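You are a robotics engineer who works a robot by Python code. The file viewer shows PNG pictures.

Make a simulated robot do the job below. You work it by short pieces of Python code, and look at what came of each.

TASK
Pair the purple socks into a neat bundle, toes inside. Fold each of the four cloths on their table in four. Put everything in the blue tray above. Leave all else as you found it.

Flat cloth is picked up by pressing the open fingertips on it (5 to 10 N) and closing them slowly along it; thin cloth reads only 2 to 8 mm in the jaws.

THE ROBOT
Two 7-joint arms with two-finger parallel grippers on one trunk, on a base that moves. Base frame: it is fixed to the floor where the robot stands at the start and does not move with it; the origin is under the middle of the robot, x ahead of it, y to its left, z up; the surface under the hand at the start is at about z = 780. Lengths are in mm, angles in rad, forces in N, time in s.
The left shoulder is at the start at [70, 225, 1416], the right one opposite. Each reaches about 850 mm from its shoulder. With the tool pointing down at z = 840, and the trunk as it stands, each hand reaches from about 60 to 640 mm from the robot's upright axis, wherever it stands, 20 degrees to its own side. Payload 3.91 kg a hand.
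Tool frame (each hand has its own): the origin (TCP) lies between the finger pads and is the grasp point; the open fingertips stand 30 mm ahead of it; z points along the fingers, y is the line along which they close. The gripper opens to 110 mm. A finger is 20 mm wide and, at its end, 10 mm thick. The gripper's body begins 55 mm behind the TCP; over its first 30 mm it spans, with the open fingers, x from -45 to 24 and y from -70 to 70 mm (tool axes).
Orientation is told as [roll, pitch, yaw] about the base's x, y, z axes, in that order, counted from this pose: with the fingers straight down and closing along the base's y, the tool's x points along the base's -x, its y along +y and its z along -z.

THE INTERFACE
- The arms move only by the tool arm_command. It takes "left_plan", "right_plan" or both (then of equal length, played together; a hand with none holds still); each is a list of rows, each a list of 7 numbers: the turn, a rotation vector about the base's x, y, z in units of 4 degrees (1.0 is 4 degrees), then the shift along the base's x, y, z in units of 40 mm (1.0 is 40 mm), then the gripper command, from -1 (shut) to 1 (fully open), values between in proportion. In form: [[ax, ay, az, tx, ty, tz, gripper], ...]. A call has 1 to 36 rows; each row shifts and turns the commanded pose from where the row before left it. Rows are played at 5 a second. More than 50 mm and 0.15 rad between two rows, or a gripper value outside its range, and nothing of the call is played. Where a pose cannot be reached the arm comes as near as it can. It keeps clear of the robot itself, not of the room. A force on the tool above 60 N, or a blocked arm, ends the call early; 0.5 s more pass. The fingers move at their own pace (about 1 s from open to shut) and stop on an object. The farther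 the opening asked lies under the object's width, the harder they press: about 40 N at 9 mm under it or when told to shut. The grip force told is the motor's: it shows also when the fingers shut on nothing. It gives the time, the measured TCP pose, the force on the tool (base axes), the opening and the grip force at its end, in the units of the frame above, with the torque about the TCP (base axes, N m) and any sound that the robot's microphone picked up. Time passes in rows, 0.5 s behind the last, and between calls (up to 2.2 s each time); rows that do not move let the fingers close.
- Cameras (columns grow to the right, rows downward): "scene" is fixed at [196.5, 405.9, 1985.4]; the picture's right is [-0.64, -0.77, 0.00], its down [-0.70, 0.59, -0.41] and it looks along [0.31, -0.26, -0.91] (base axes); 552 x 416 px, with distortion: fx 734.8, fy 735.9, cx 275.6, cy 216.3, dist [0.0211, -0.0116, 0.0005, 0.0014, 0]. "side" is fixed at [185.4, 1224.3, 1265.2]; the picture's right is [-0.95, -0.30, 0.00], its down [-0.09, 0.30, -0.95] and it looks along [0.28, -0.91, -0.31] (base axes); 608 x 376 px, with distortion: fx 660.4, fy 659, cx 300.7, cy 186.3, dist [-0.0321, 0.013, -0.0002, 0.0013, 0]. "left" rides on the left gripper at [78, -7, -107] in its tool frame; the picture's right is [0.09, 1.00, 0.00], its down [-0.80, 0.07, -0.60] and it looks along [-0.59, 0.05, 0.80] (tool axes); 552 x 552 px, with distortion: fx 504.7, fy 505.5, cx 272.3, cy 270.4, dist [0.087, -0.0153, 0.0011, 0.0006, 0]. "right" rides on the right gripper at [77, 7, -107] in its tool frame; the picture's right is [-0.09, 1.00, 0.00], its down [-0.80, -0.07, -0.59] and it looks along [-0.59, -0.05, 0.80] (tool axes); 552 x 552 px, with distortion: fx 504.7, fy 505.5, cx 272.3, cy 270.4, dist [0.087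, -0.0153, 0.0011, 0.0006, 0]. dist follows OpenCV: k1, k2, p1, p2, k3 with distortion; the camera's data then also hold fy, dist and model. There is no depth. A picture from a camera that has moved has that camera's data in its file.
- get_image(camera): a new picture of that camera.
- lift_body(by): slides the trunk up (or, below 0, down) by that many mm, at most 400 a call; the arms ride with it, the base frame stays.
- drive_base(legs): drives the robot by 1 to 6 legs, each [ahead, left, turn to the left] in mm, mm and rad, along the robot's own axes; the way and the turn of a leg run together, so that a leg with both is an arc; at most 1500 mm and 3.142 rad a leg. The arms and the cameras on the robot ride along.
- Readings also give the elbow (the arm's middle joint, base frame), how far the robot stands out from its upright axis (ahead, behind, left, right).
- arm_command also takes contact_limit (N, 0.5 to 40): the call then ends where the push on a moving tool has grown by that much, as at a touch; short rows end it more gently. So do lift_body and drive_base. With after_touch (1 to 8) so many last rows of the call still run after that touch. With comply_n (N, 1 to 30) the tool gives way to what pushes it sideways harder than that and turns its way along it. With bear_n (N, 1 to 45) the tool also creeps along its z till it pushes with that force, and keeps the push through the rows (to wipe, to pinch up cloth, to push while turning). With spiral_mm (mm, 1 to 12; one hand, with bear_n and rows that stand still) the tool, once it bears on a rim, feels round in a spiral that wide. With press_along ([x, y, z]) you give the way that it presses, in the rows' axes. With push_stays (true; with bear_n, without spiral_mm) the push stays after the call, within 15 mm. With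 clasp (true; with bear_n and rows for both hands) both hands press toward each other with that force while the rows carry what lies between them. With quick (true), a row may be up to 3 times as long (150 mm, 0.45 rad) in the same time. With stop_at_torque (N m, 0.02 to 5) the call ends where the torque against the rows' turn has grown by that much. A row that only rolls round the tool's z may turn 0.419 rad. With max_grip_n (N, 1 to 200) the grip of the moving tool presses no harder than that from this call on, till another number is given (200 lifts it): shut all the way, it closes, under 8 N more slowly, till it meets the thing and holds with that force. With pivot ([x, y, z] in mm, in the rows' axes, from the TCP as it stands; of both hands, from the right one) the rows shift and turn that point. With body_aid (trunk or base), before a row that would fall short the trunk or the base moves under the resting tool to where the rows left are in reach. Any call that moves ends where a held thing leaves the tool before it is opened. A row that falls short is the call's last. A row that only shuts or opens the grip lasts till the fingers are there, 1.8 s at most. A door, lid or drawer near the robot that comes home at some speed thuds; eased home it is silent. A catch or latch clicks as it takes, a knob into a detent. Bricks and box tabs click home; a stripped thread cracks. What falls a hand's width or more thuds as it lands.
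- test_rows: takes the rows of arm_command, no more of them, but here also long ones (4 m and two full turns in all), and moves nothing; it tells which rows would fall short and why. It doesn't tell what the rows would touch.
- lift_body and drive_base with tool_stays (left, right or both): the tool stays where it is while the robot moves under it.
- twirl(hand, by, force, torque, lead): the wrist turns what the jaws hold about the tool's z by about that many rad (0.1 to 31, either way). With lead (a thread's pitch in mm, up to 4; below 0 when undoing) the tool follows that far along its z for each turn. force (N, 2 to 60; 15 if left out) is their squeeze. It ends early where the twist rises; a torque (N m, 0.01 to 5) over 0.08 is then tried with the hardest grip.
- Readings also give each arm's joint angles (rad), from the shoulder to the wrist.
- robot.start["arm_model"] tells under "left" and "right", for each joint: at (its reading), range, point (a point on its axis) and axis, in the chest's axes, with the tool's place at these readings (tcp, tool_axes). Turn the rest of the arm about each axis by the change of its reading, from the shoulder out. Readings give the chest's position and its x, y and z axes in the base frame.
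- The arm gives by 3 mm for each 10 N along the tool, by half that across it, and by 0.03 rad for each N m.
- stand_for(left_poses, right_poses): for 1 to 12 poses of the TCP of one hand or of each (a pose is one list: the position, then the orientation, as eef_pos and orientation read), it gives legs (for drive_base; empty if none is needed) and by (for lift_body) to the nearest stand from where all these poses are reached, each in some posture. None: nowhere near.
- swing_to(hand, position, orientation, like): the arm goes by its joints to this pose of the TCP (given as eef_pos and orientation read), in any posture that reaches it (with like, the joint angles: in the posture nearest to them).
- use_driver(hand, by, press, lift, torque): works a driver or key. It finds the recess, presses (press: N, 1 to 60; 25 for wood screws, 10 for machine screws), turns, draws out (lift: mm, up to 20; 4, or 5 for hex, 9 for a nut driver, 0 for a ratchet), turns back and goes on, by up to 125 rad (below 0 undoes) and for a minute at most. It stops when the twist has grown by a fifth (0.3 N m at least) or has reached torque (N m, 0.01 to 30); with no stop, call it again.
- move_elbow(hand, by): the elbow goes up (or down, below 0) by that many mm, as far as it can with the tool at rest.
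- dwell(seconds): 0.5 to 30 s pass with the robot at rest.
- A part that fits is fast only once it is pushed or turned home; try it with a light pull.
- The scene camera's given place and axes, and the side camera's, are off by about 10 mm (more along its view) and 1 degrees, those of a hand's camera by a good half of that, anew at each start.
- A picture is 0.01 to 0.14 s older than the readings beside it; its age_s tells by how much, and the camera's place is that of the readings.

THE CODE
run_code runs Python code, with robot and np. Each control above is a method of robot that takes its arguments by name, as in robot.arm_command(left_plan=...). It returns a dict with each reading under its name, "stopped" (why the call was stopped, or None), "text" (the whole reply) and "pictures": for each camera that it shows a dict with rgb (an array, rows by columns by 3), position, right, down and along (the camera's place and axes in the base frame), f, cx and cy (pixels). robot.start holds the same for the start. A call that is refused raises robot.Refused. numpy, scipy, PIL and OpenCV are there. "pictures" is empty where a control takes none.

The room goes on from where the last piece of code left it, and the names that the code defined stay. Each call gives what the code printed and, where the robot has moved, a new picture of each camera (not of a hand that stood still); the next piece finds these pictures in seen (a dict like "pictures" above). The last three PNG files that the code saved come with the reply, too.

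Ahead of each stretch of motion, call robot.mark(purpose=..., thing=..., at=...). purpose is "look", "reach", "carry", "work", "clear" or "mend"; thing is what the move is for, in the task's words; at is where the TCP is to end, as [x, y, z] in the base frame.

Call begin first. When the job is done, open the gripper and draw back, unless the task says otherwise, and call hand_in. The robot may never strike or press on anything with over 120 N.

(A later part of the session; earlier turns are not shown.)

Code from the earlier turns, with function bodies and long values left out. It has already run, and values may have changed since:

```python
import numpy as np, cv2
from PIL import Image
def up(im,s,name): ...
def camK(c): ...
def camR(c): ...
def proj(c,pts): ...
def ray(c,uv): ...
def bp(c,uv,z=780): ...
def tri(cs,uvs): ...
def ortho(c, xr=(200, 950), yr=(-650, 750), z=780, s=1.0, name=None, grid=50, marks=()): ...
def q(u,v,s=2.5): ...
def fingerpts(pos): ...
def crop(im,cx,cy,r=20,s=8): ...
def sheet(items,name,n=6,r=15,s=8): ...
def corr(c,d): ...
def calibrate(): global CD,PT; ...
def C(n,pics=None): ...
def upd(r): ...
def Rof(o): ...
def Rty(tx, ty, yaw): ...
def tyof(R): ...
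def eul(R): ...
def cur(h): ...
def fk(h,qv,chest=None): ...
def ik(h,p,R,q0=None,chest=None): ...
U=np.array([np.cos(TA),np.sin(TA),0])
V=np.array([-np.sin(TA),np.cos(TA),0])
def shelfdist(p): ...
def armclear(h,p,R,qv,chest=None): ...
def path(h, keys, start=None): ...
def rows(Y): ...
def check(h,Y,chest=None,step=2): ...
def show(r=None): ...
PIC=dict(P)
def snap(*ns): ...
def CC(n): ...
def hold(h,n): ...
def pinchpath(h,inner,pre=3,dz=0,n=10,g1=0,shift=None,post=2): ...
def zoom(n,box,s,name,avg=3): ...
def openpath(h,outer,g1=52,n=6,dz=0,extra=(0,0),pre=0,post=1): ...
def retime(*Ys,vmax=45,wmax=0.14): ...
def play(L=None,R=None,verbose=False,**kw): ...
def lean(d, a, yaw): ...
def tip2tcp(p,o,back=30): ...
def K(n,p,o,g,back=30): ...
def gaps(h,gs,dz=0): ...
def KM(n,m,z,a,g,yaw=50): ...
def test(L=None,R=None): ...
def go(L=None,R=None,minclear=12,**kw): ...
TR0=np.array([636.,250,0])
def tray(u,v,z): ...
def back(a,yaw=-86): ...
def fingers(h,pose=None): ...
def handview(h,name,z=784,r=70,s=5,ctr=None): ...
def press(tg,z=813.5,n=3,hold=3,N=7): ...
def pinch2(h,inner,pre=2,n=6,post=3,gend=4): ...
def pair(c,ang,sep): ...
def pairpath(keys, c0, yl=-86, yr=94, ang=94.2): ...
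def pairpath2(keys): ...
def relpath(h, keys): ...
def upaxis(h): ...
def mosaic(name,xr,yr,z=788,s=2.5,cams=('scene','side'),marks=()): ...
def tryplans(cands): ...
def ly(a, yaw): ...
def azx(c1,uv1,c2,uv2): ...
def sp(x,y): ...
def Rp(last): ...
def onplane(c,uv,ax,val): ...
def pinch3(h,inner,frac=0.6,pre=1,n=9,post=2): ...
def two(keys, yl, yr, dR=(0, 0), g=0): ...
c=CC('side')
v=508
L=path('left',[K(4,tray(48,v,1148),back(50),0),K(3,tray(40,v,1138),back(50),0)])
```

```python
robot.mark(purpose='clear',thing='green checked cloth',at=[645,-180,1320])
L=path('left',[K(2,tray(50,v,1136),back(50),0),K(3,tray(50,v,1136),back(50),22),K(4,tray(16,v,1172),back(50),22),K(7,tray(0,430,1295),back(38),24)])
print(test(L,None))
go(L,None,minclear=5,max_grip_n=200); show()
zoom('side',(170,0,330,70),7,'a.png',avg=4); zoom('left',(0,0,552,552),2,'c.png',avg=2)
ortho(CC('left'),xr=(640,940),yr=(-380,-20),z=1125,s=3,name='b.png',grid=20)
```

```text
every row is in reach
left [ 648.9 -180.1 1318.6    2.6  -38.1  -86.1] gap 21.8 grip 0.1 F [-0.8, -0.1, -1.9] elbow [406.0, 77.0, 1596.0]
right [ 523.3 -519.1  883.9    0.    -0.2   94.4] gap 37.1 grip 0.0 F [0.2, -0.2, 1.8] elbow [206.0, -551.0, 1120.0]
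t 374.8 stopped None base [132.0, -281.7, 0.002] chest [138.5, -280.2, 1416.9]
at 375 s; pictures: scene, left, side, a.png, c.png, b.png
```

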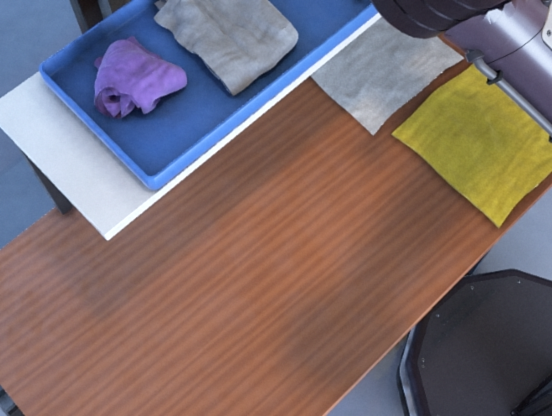

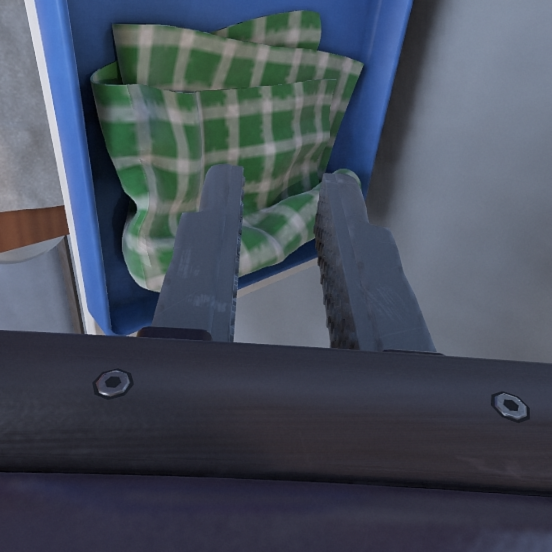

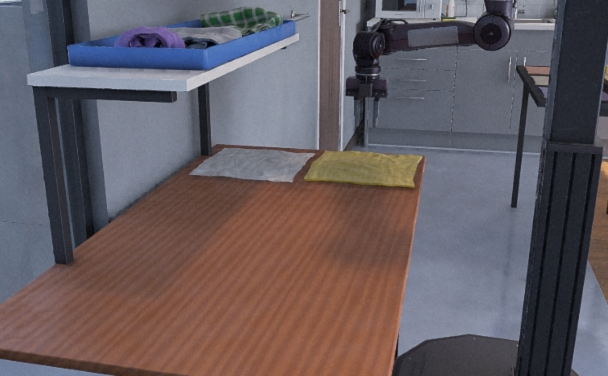

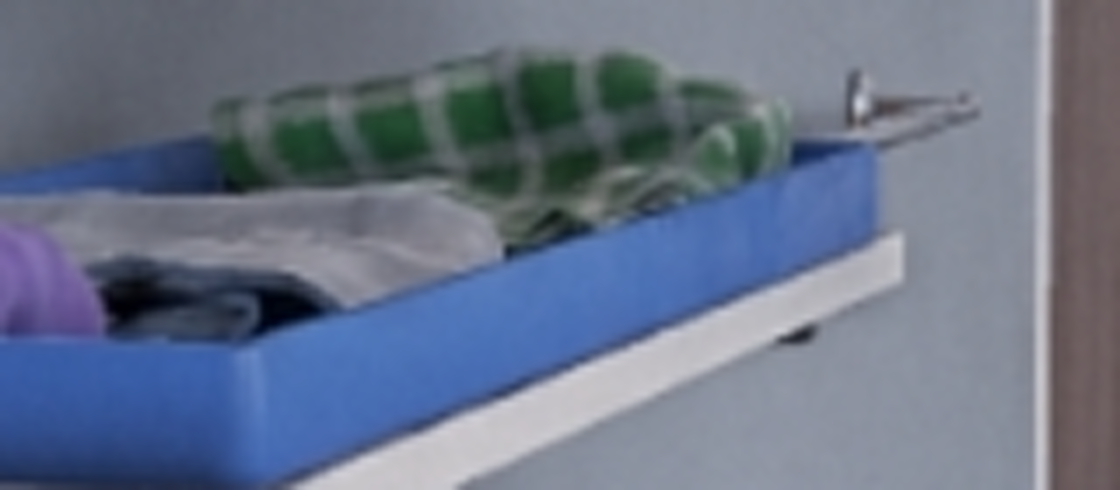

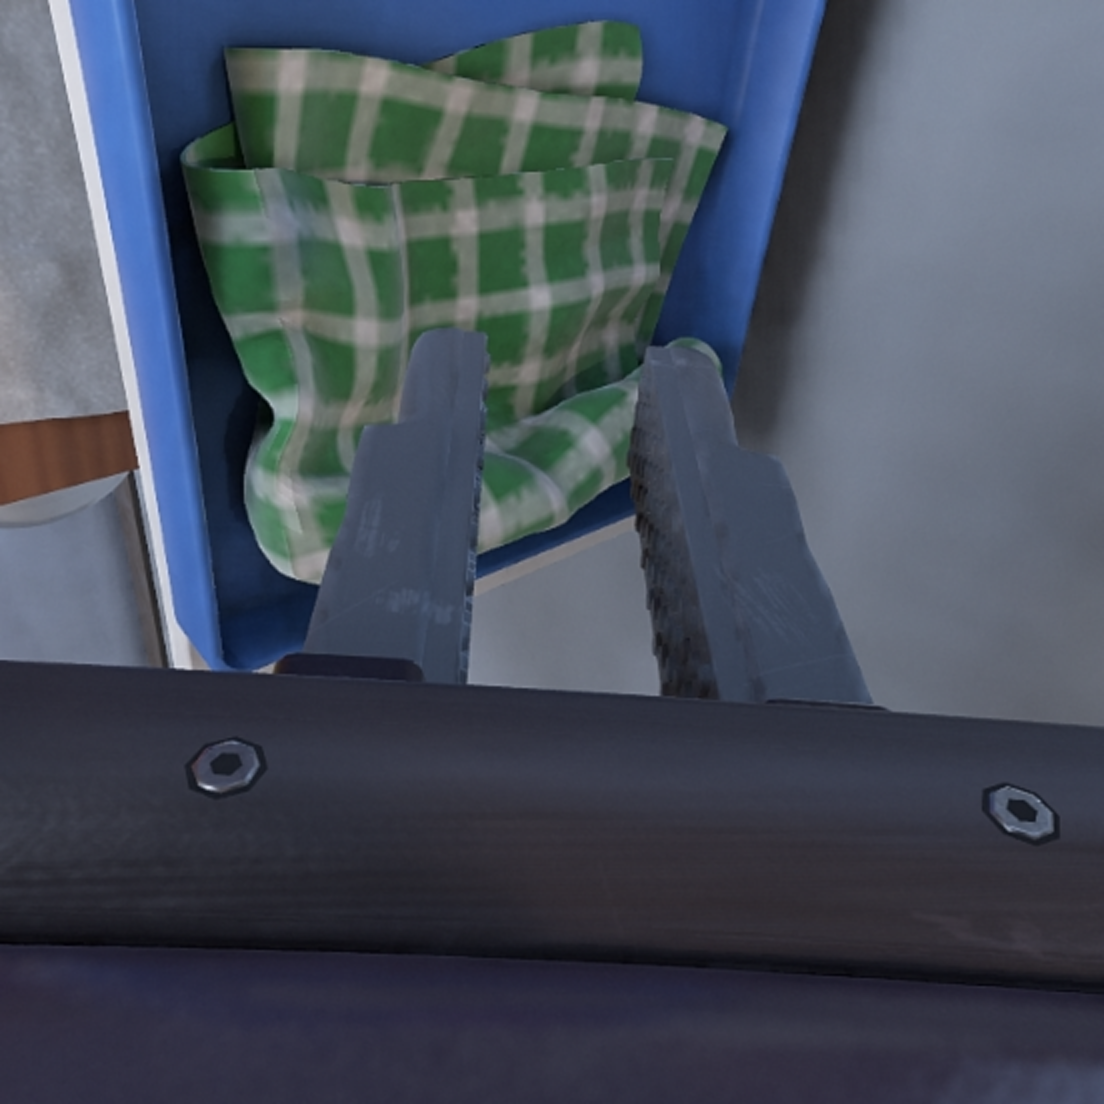

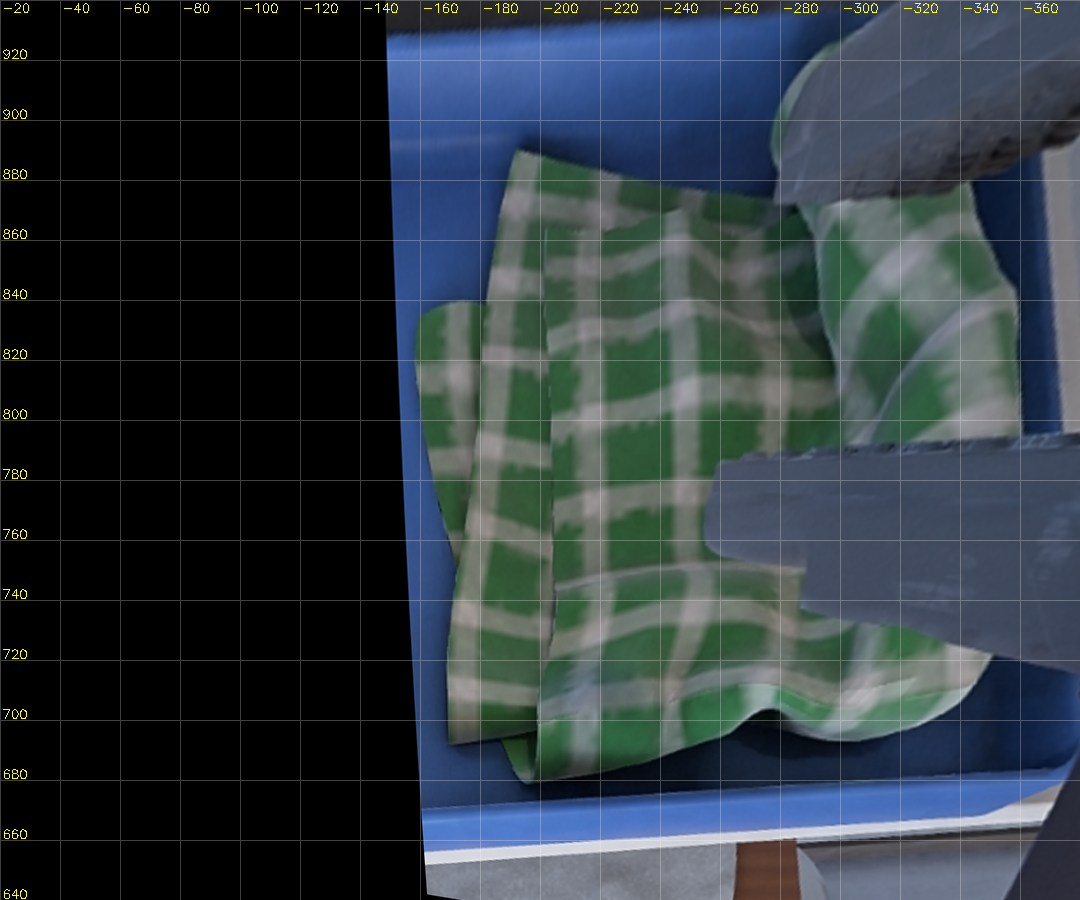

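```python
zoom('scene',(0,0,552,416),1,None,avg=4)
ortho(CC('scene'),xr=(600,920),yr=(-160,300),z=1144,s=2.3,name='b.png',grid=20,marks=[tray(u,v,0) for u,v in((0,0),(0,150),(0,300),(0,380),(252,0),(120,0))])
ortho(CC('left'),xr=(640,940),yr=(-380,-120),z=1144,s=3,name='a.png',grid=20,marks=[tray(u,v,0) for u,v in((0,450),(0,550),(0,610),(252,450),(252,500),(200,610))])
oL=(0,0,-86); oR=(0,0,94)
L=path('left',[K(12,[670,-190,1270],back(25),45),K(6,[705,-205,1200],oL,50),K(4,[705,-208,1122],oL,50)])
R=path('right',[K(7,[560,-470,1130],back(20,94),45),K(5,[640,-380,1235],back(25,94),50),K(6,[712,-325,1200],oR,50),K(4,[712,-322,1122],oR,50)])
print(test(L,R)); check('left',L); check('right',R)
```

```text
right hand would fall short: row 9, 10, 11, 12, 14, 15, 16, 17, 18 (row 9: joint 6 at its end (1 is at the shoulder); short by 13.0 mm and 0.0 rad; another posture of the arm reaches the last pose; with body_aid the robot looks for a place from which the rows are in reach)
left ik err max 0.0 shelf clearance [191, 191, 190, 189, 187, 184, 181, 169, 149, 122, 88, 45, 45] q [ 1.88  0.16 -2.13  1.23 -1.18  0.45  1.14]
right ik err max 49.7 shelf clearance [128, 101, 97, 113, 135, 161, 172, 152, 137, 123, 92, 45, 45] q [ 0.65 -0.21 -0.27  1.34  0.   -1.98 -1.29]
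at 375 s; pictures: scene, side, b.png, a.png
```

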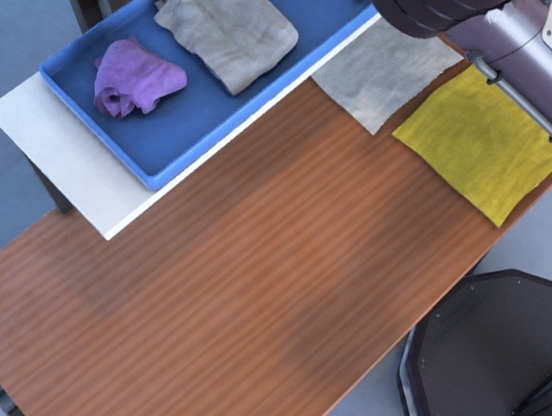

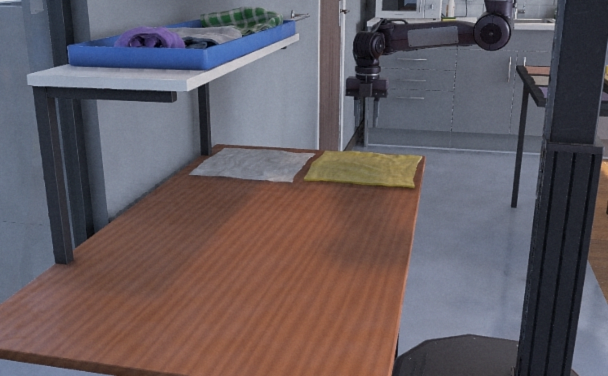

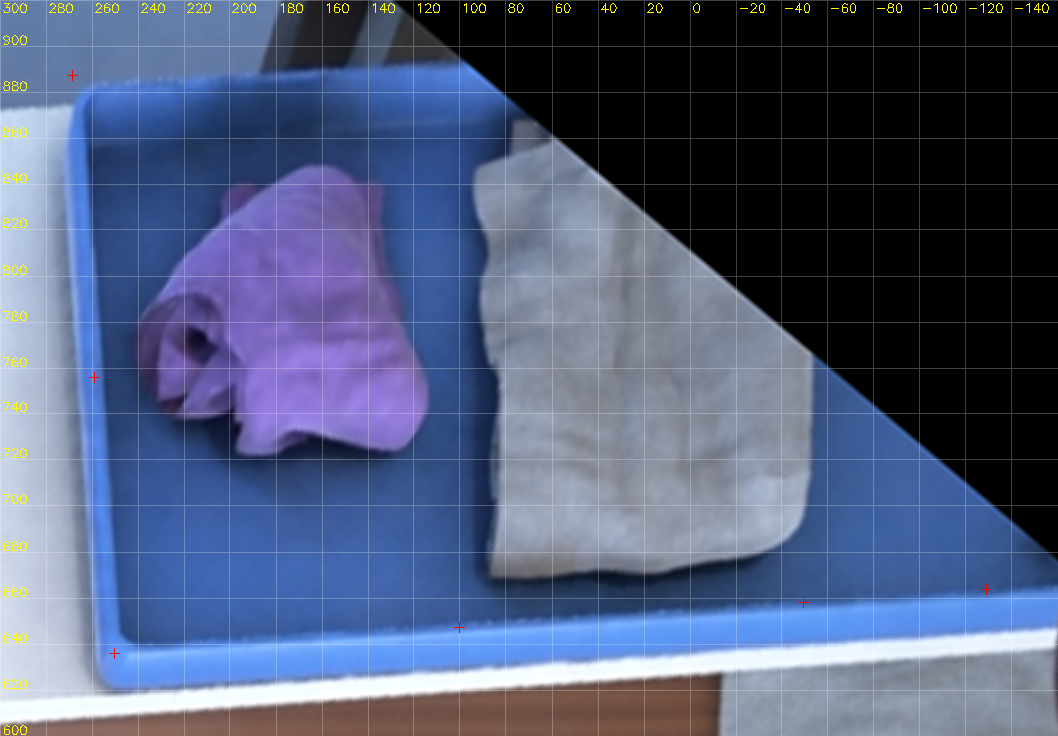

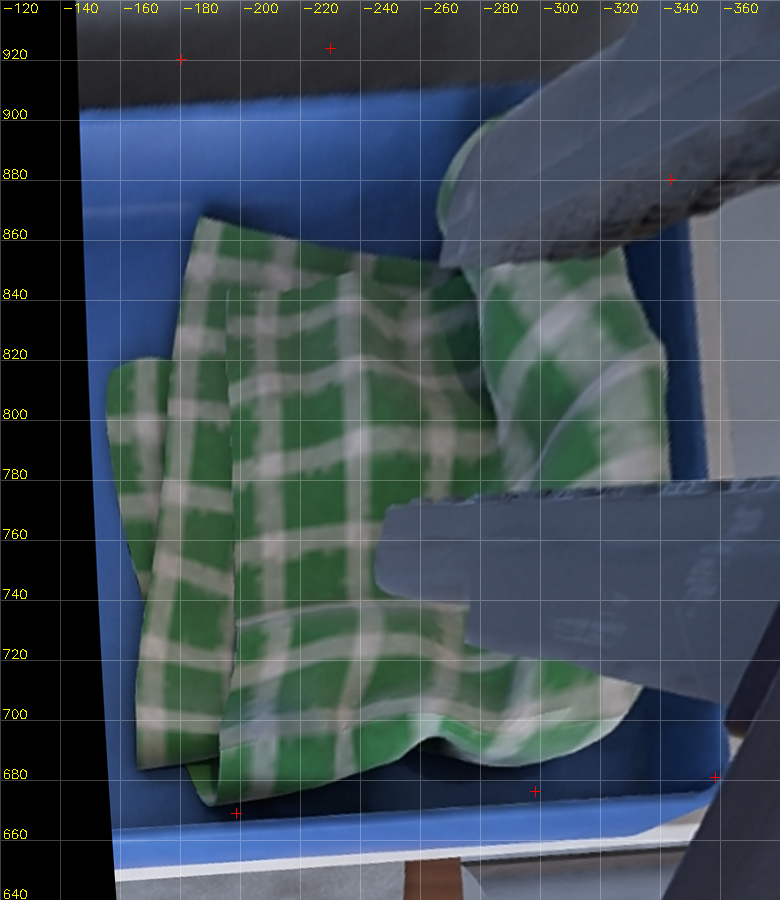

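```python
TR0=TR0-U*2.5
robot.mark(purpose='mend',thing='green checked cloth (ridge in the packet)',at=[715,-365,1290])
R=path('right',[K(7,[565,-490,1130],back(28,94),37),K(5,[640,-430,1245],back(36,94),37),K(5,tray(60,620,1265),back(32,94),37)])
print(test(None,R))
go(None,R); show()
zoom('right',(0,0,552,400),2,'c.png',avg=3)
ortho(CC('right'),xr=(640,940),yr=(-380,-120),z=1130,s=3,name='b.png',grid=20)
```

```text
every row is in reach
left [ 649.4 -179.5 1318.8    2.6  -38.1  -86.1] gap 21.8 grip 0.1 F [0.8, -1.5, -0.1] elbow [406.0, 76.0, 1598.0]
right [ 724.  -365.5 1290.     2.1  -31.8   93.9] gap 37.1 grip 0.0 F [-1.5, 1.9, 1.2] elbow [449.0, -629.0, 1541.0]
t 381.8 stopped None base [132.0, -281.7, 0.002] chest [140.3, -279.2, 1418.0]
at 382 s; pictures: scene, right, side, c.png, b.png
```

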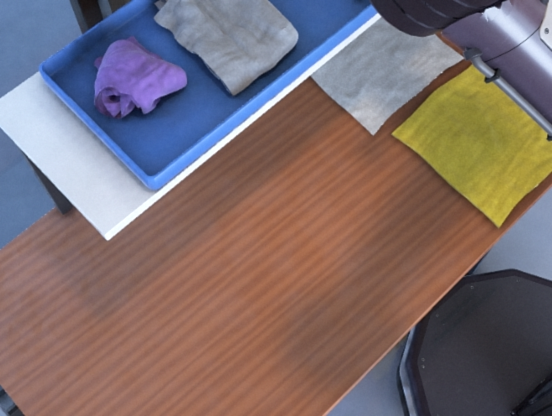

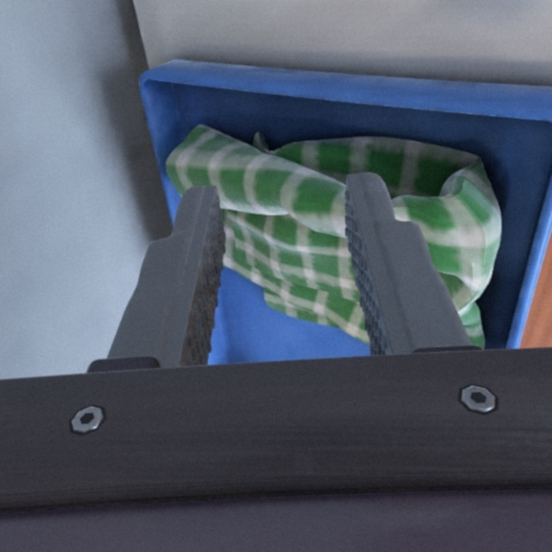

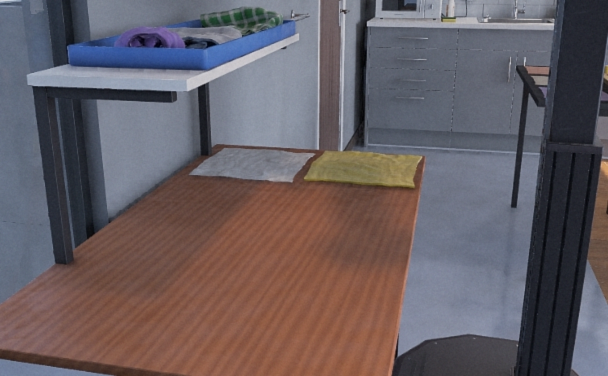

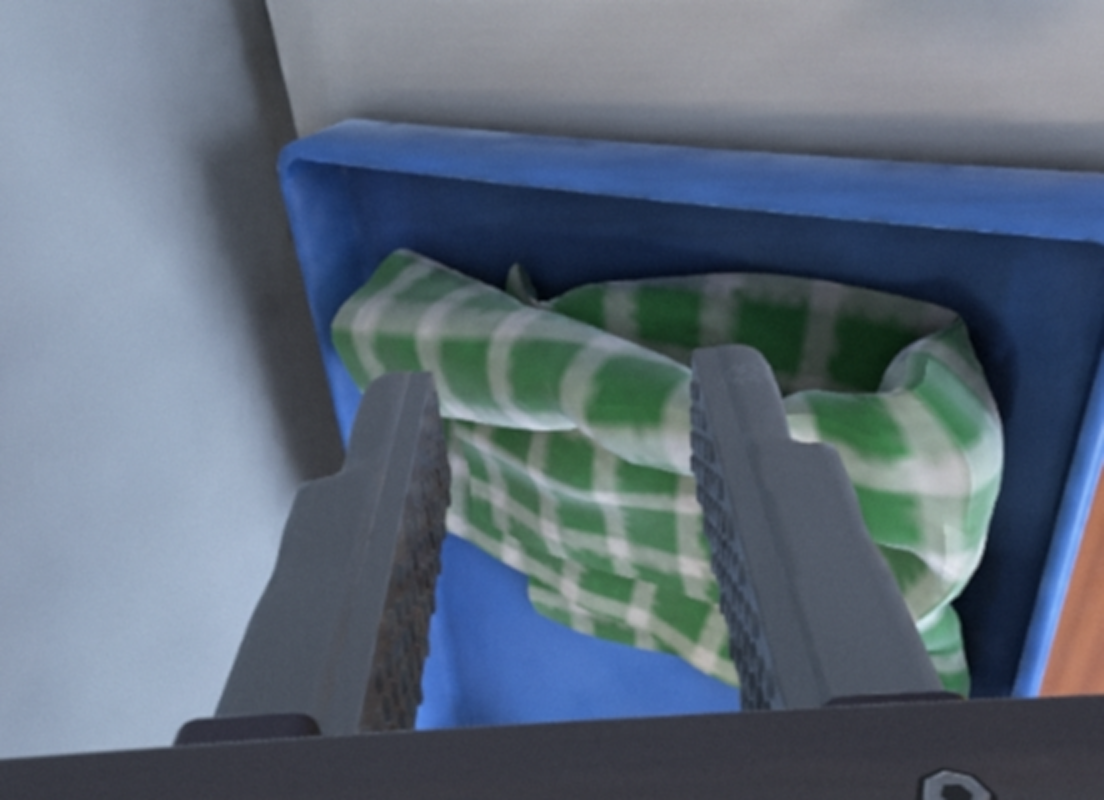

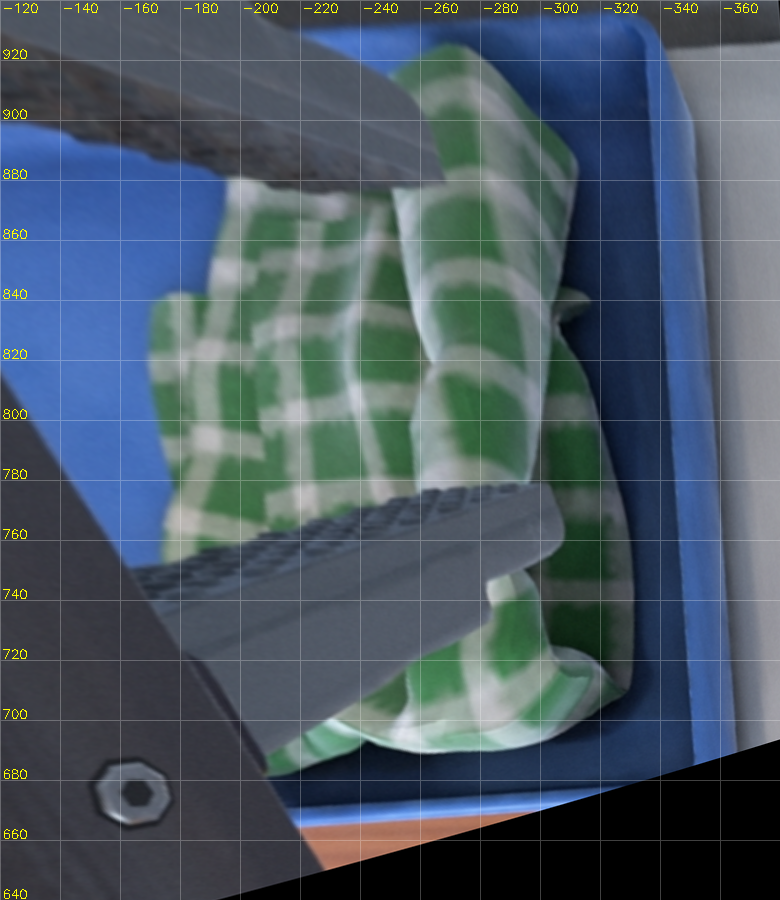

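```python
zoom('left',(190,0,390,120),6,'a.png',avg=10)
zoom('right',(150,100,510,260),3.3,'b.png',avg=10)
im=np.array(Image.open('b.png')).astype(float); Image.fromarray((255*(im/255)**0.6).astype(np.uint8)).save('b.png')
zoom('left',(70,0,250,200),6,'c.png',avg=10)
```

```text
at 382 s; pictures: a.png, b.png, c.png
```

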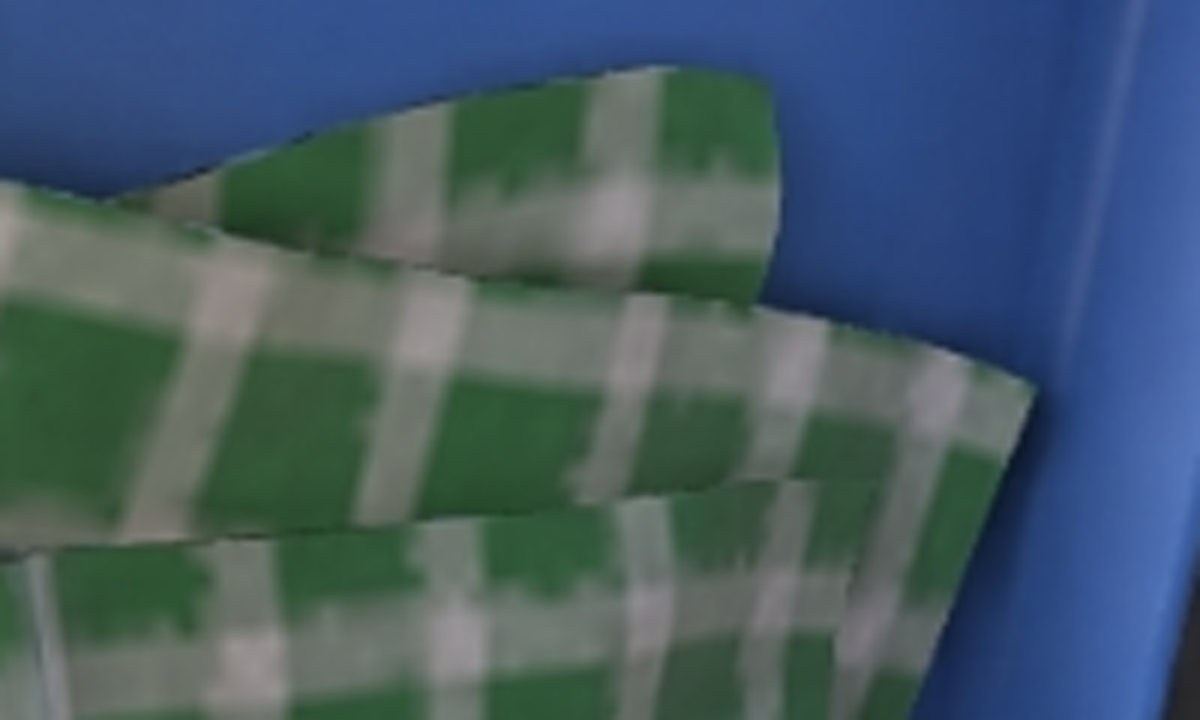

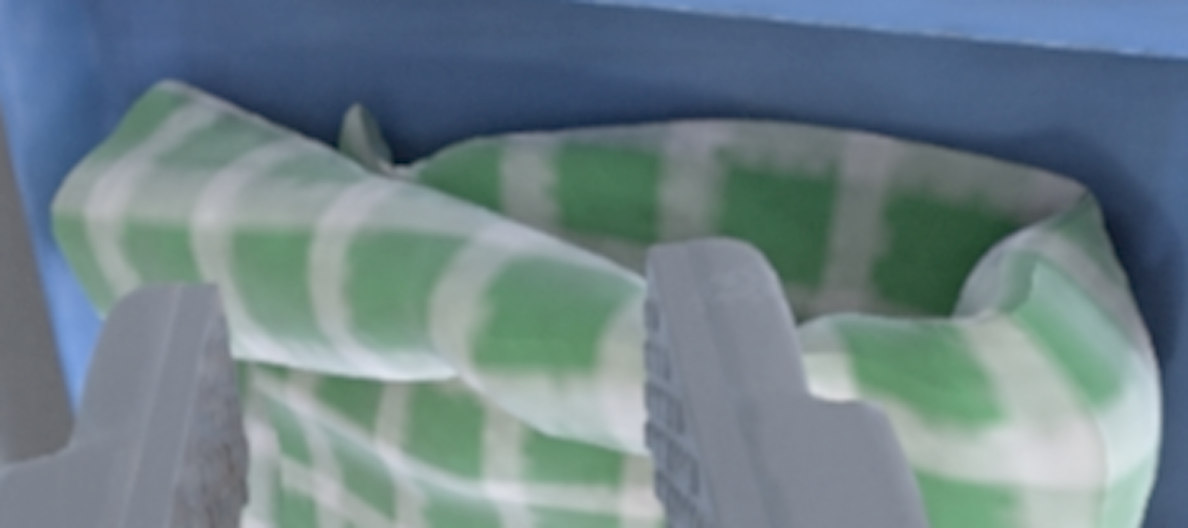

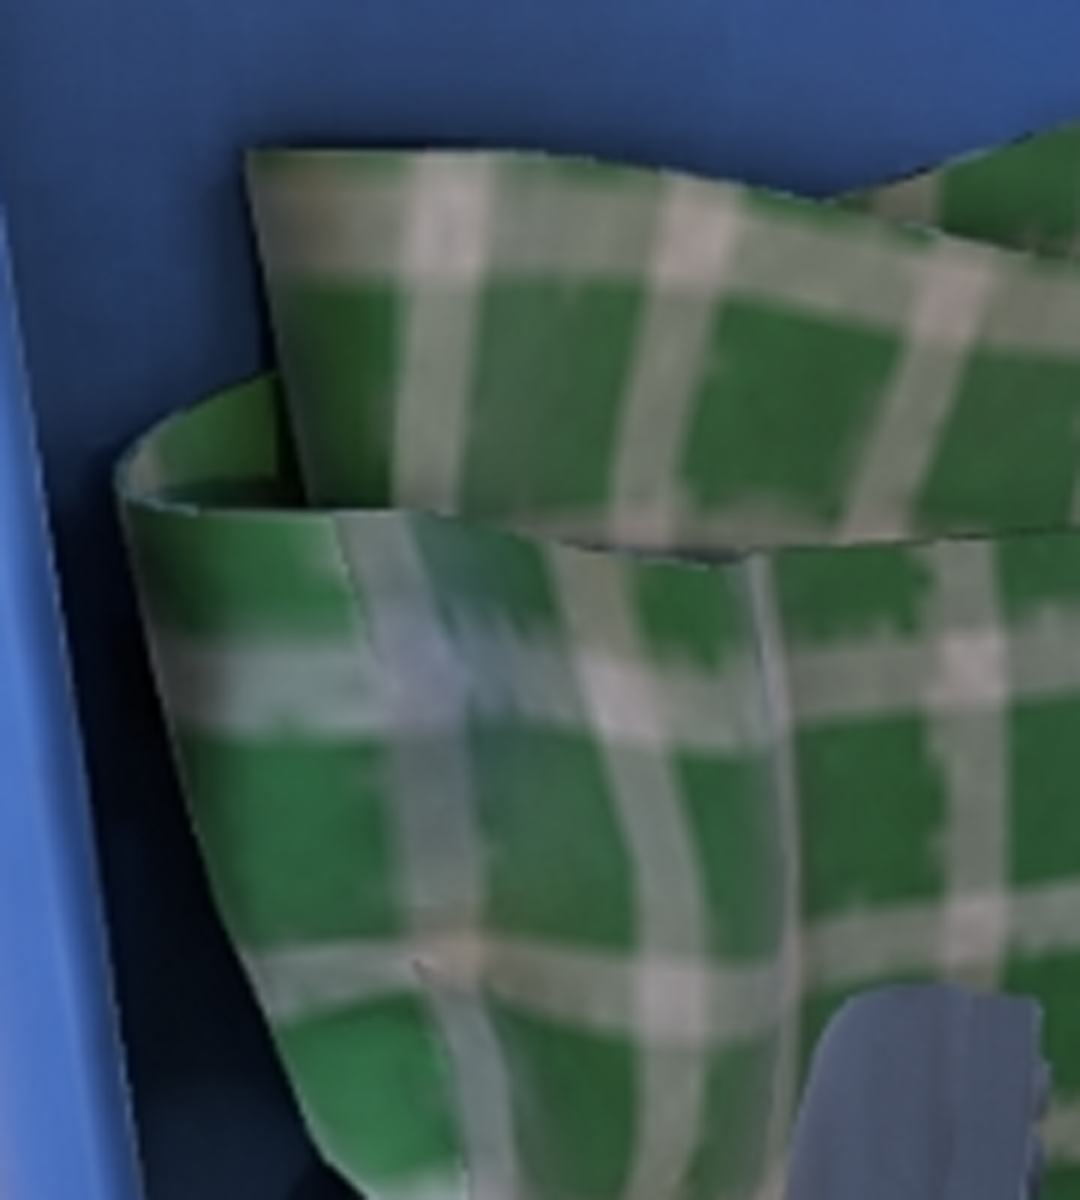

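```python
snap('left','right','side')
cl,cr=CC('left'),CC('right')
print('kink',bp(cr,[(480,160)],1120),bp(cr,[(480,160)],1128))
print('loop end back',bp(cr,[(441,192),(462,180),(498,215)],1140))
print('outer spine left',bp(cl,[(90,79)],1132),bp(cl,[(90,79)],1140),'inner spine left',bp(cl,[(111,25),(121,84)],1122))
print('outer left, tri',tri([cl,CC('side')],[(90,79),(170+735/7,140/7)]))
def tilt(a_back,a_out,yaw):   # lean back, and outward to the hand's own side (left +V, right -V)
    d=-U*np.tan(np.radians(a_back))+V*np.tan(np.radians(a_out))*(1 if yaw<0 else -1)
    n=np.linalg.norm(d)
    return (0,0,yaw) if n<1e-6 else lean(d,np.degrees(np.arctan(n)),yaw)
for ao in (0,8,15):
    L=path('left',[K(8,[715,-205,1200],tilt(10,0,-86),46),K(4,[730,-213,1122],tilt(5,0,-86),46)])
    R=path('right',[K(8,[720,-335,1200],tilt(10,ao,94),34),K(4,[718,-320,1120],tilt(3,ao,94),34)])
    print(ao,test(L,R))
```

```text
kink [[ 710.74 -322.9  1120.  ]] [[ 709.46 -326.74 1128.  ]]
loop end back [[ 721.84 -311.66 1140.  ]
 [ 713.28 -320.63 1140.  ]
 [ 693.35 -306.59 1140.  ]]
outer spine left [[ 676.89 -193.16 1132.  ]] [[ 673.73 -190.76 1140.  ]] inner spine left [[ 693.59 -170.05 1122.  ]
 [ 697.84 -199.16 1122.  ]]
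outer left, tri (array([ 666.19, -185.68, 1157.4 ]), [np.float64(0.661951999205074), np.float64(0.661951999205079)])
0 every row is in reach
8 every row is in reach
15 every row is in reach
at 382 s; pictures: scene, side
```

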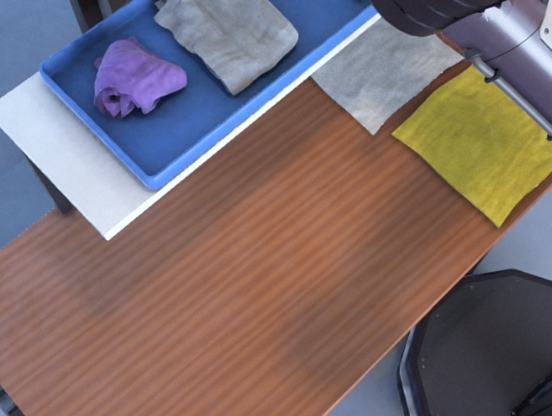

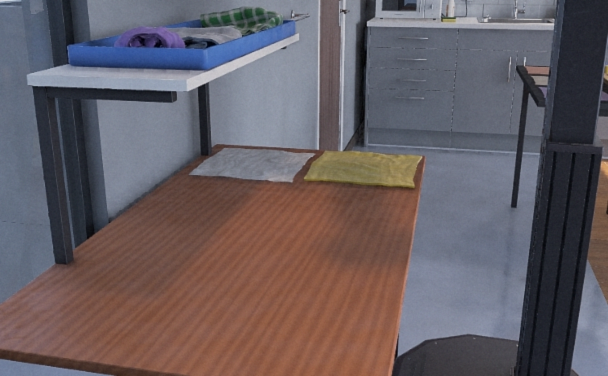

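```python
robot.mark(purpose='mend',thing='green checked cloth (take the spine in two hands to hang it out again)',at=[740,-210,1152])
L=path('left',[K(8,[728,-205,1195],tilt(6,0,-86),20),K(5,[732,-210,1126],tilt(0,0,-86),14)])
R=path('right',[K(8,[722,-335,1205],tilt(8,5,94),34),K(5,[720,-326,1185],tilt(4,5,94),34)])
go(L,R,minclear=5)
s=cur('left')
r=play(path('left',[(2,s[0],s[1],1152,*s[3:6],14),(2,s[0],s[1],1152,*s[3:6],14),(4,s[0]+20,s[1]+1,1152,*s[3:6],14)]),None,bear_n=4); show()
snap('left','right')
Image.fromarray(np.hstack([PIC['left']['rgb'],PIC['right']['rgb']])).resize((1656,828),Image.BICUBIC).save('c.png'); zoom('side',(170,0,330,70),7,'a.png',avg=4)
```

```text
left [ 752.  -210.5 1150.    -0.     0.3  -85.8] gap 14.0 grip 0.0 F [0.4, -0.7, 0.4] elbow [497.0, -64.0, 1482.0]
right [ 717.3 -329.5 1215.1    5.5   -3.7   94.1] gap 33.9 grip 0.0 F [0.2, 0.8, 0.4] elbow [485.0, -556.0, 1513.0]
t 388.2 stopped None base [132.0, -281.7, 0.002] chest [141.4, -279.9, 1417.1]
at 389 s; pictures: scene, right, left, side, c.png, a.png
```

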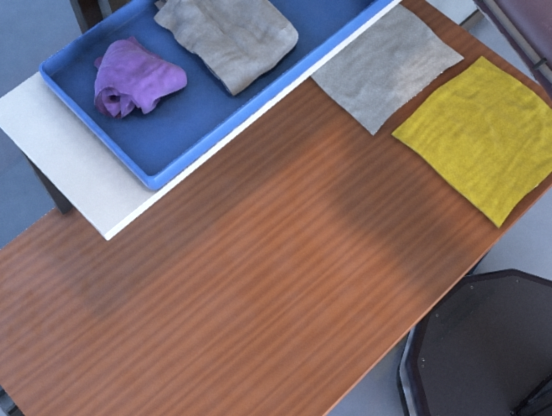

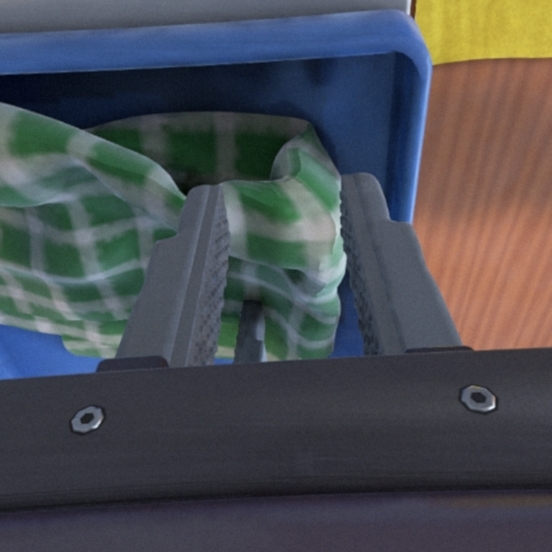

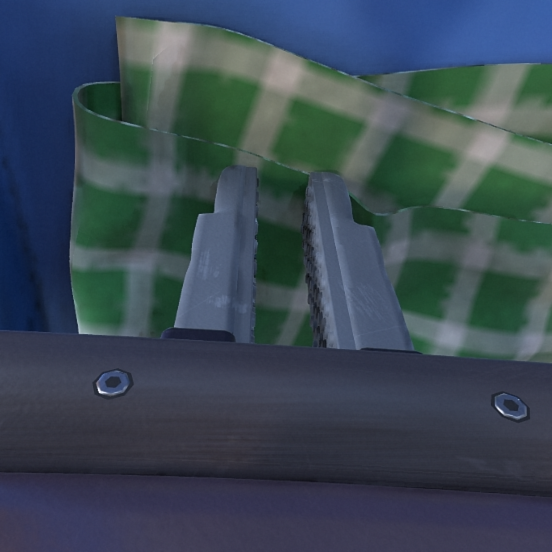

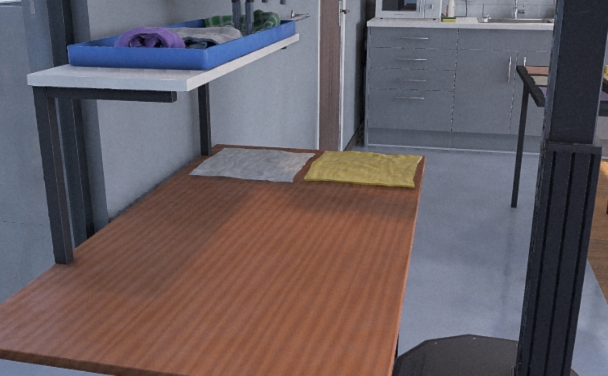

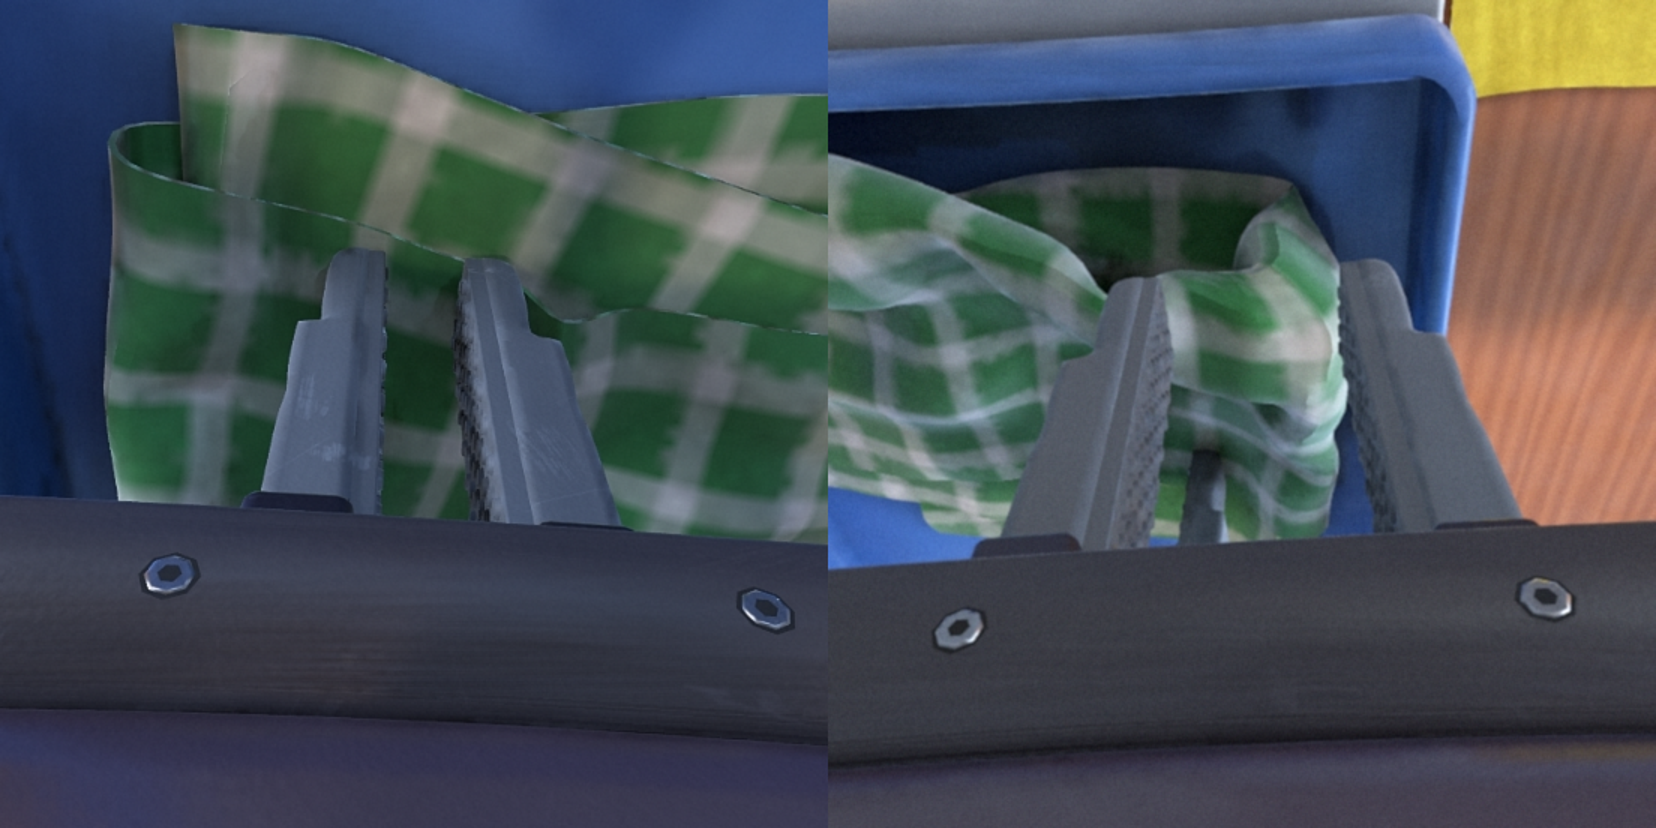

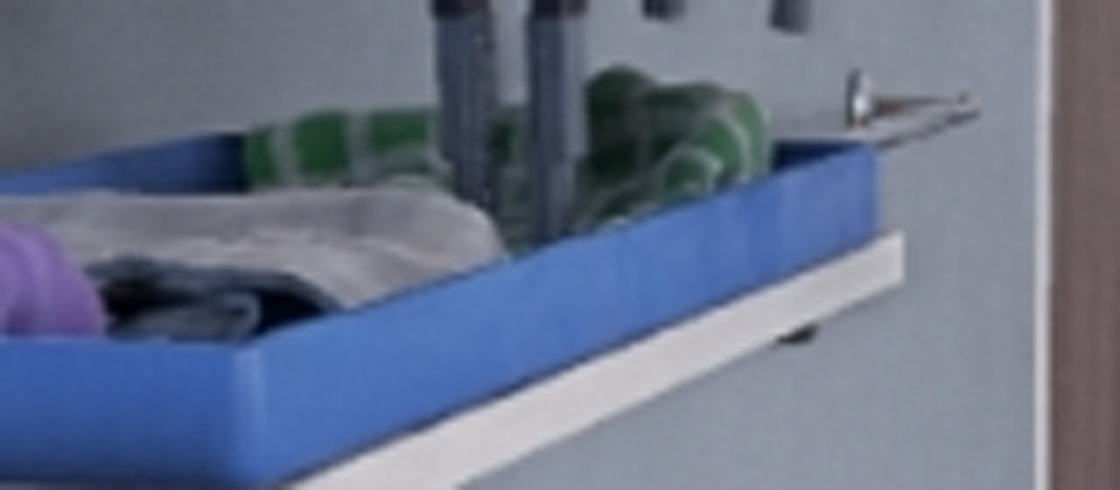

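```python
snap('left','right')
ortho(CC('left'),xr=(660,820),yr=(-290,-150),z=1124,s=6,name='a.png',grid=10,marks=fingers('left'))
ortho(CC('right'),xr=(660,820),yr=(-370,-230),z=1128,s=6,name='b.png',grid=10)
cl=CC('left'); print('outer loop',bp(cl,[(73,95),(70,260)],1135),bp(cl,[(73,95),(70,260)],1145))
```

```text
outer loop [[ 698.76 -186.15 1135.  ]
 [ 694.56 -234.39 1135.  ]] [[ 702.11 -182.34 1145.  ]
 [ 698.25 -226.56 1145.  ]]
at 389 s; pictures: a.png, b.png
```

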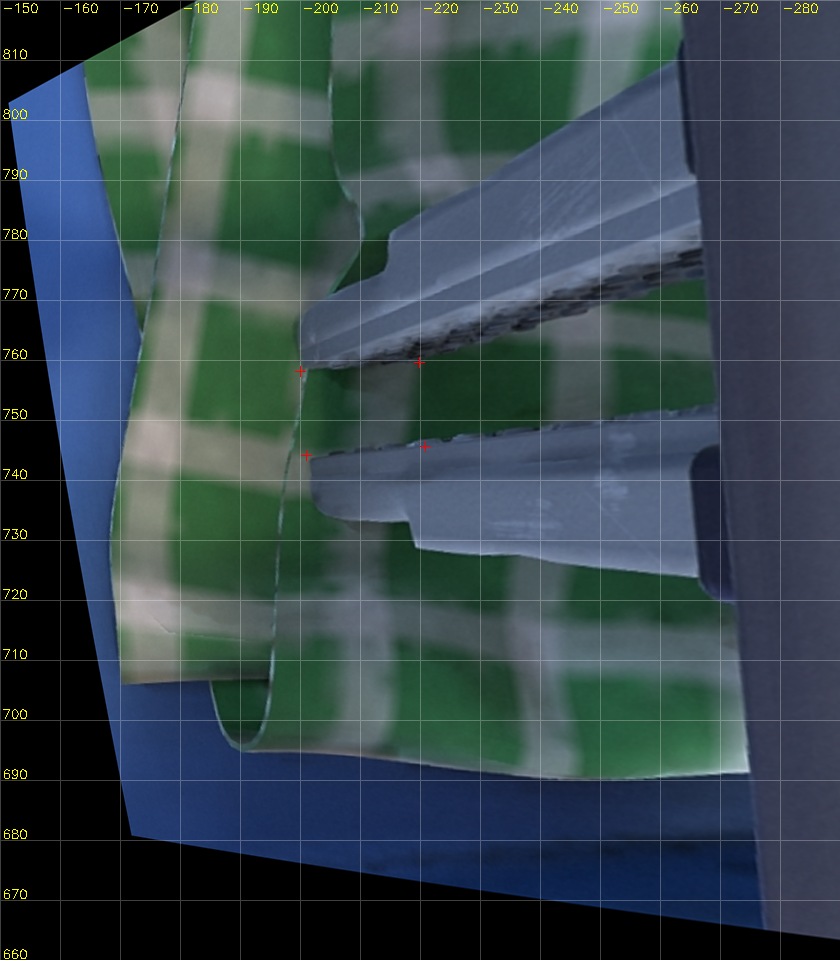

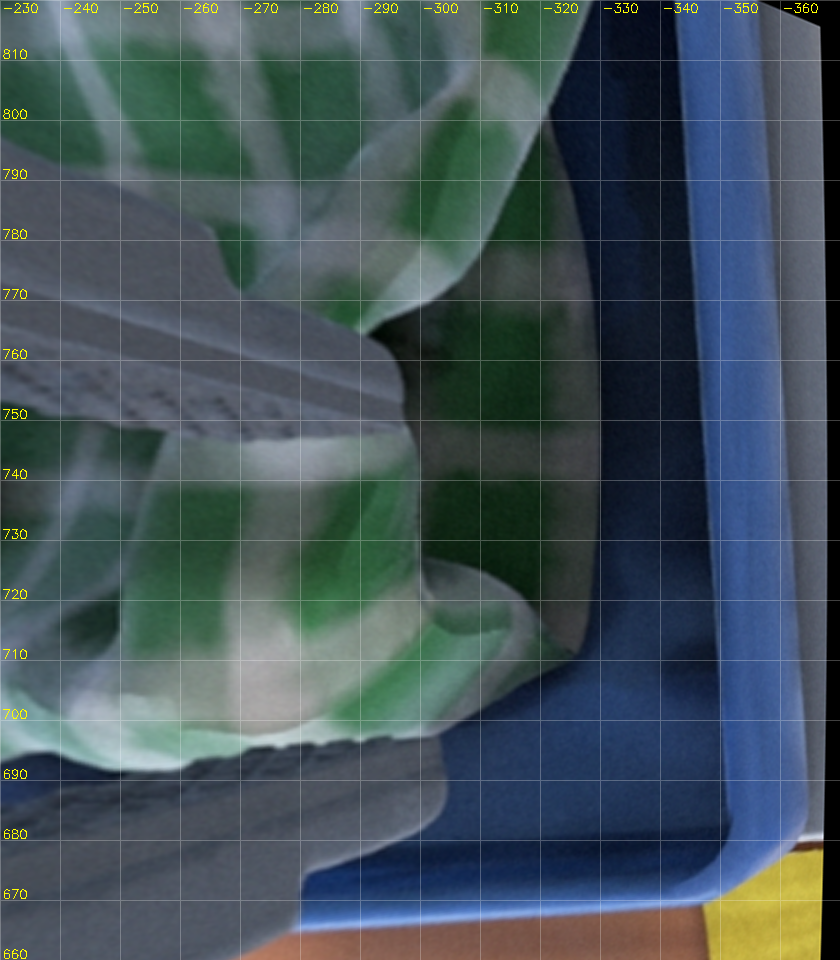

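```python
L=path('left',[K(3,[742,-209,1166],tilt(0,0,-86),24),K(3,[716,-206,1166],tilt(2,0,-86),44),K(5,[716,-206,1121],tilt(3,0,-86),44)])
R=path('right',[K(3,[718,-324,1180],tilt(2,3,94),34),K(3,[716,-322,1168],tilt(0,3,94),34),K(5,[716,-321,1122],tilt(0,3,94),34)])
r=go(L,R,minclear=5,contact_limit=8); show()
snap('left','right')
Image.fromarray(np.hstack([PIC['left']['rgb'],PIC['right']['rgb']])).resize((1656,828),Image.BICUBIC).save('c.png')
```

```text
left [ 714.3 -204.9 1150.5    0.3   -3.1  -85.8] gap 44.1 grip 0.1 F [1.8, -0.2, 0.0] elbow [496.0, -1.0, 1461.0]
right [ 717.1 -322.1 1152.     2.9    0.2   93.9] gap 33.9 grip 0.1 F [0.5, 0.6, 2.7] elbow [497.0, -524.0, 1486.0]
t 395.0 stopped None base [132.0, -281.7, 0.002] chest [141.6, -279.3, 1417.6]
at 395 s; pictures: scene, right, left, side, c.png
```

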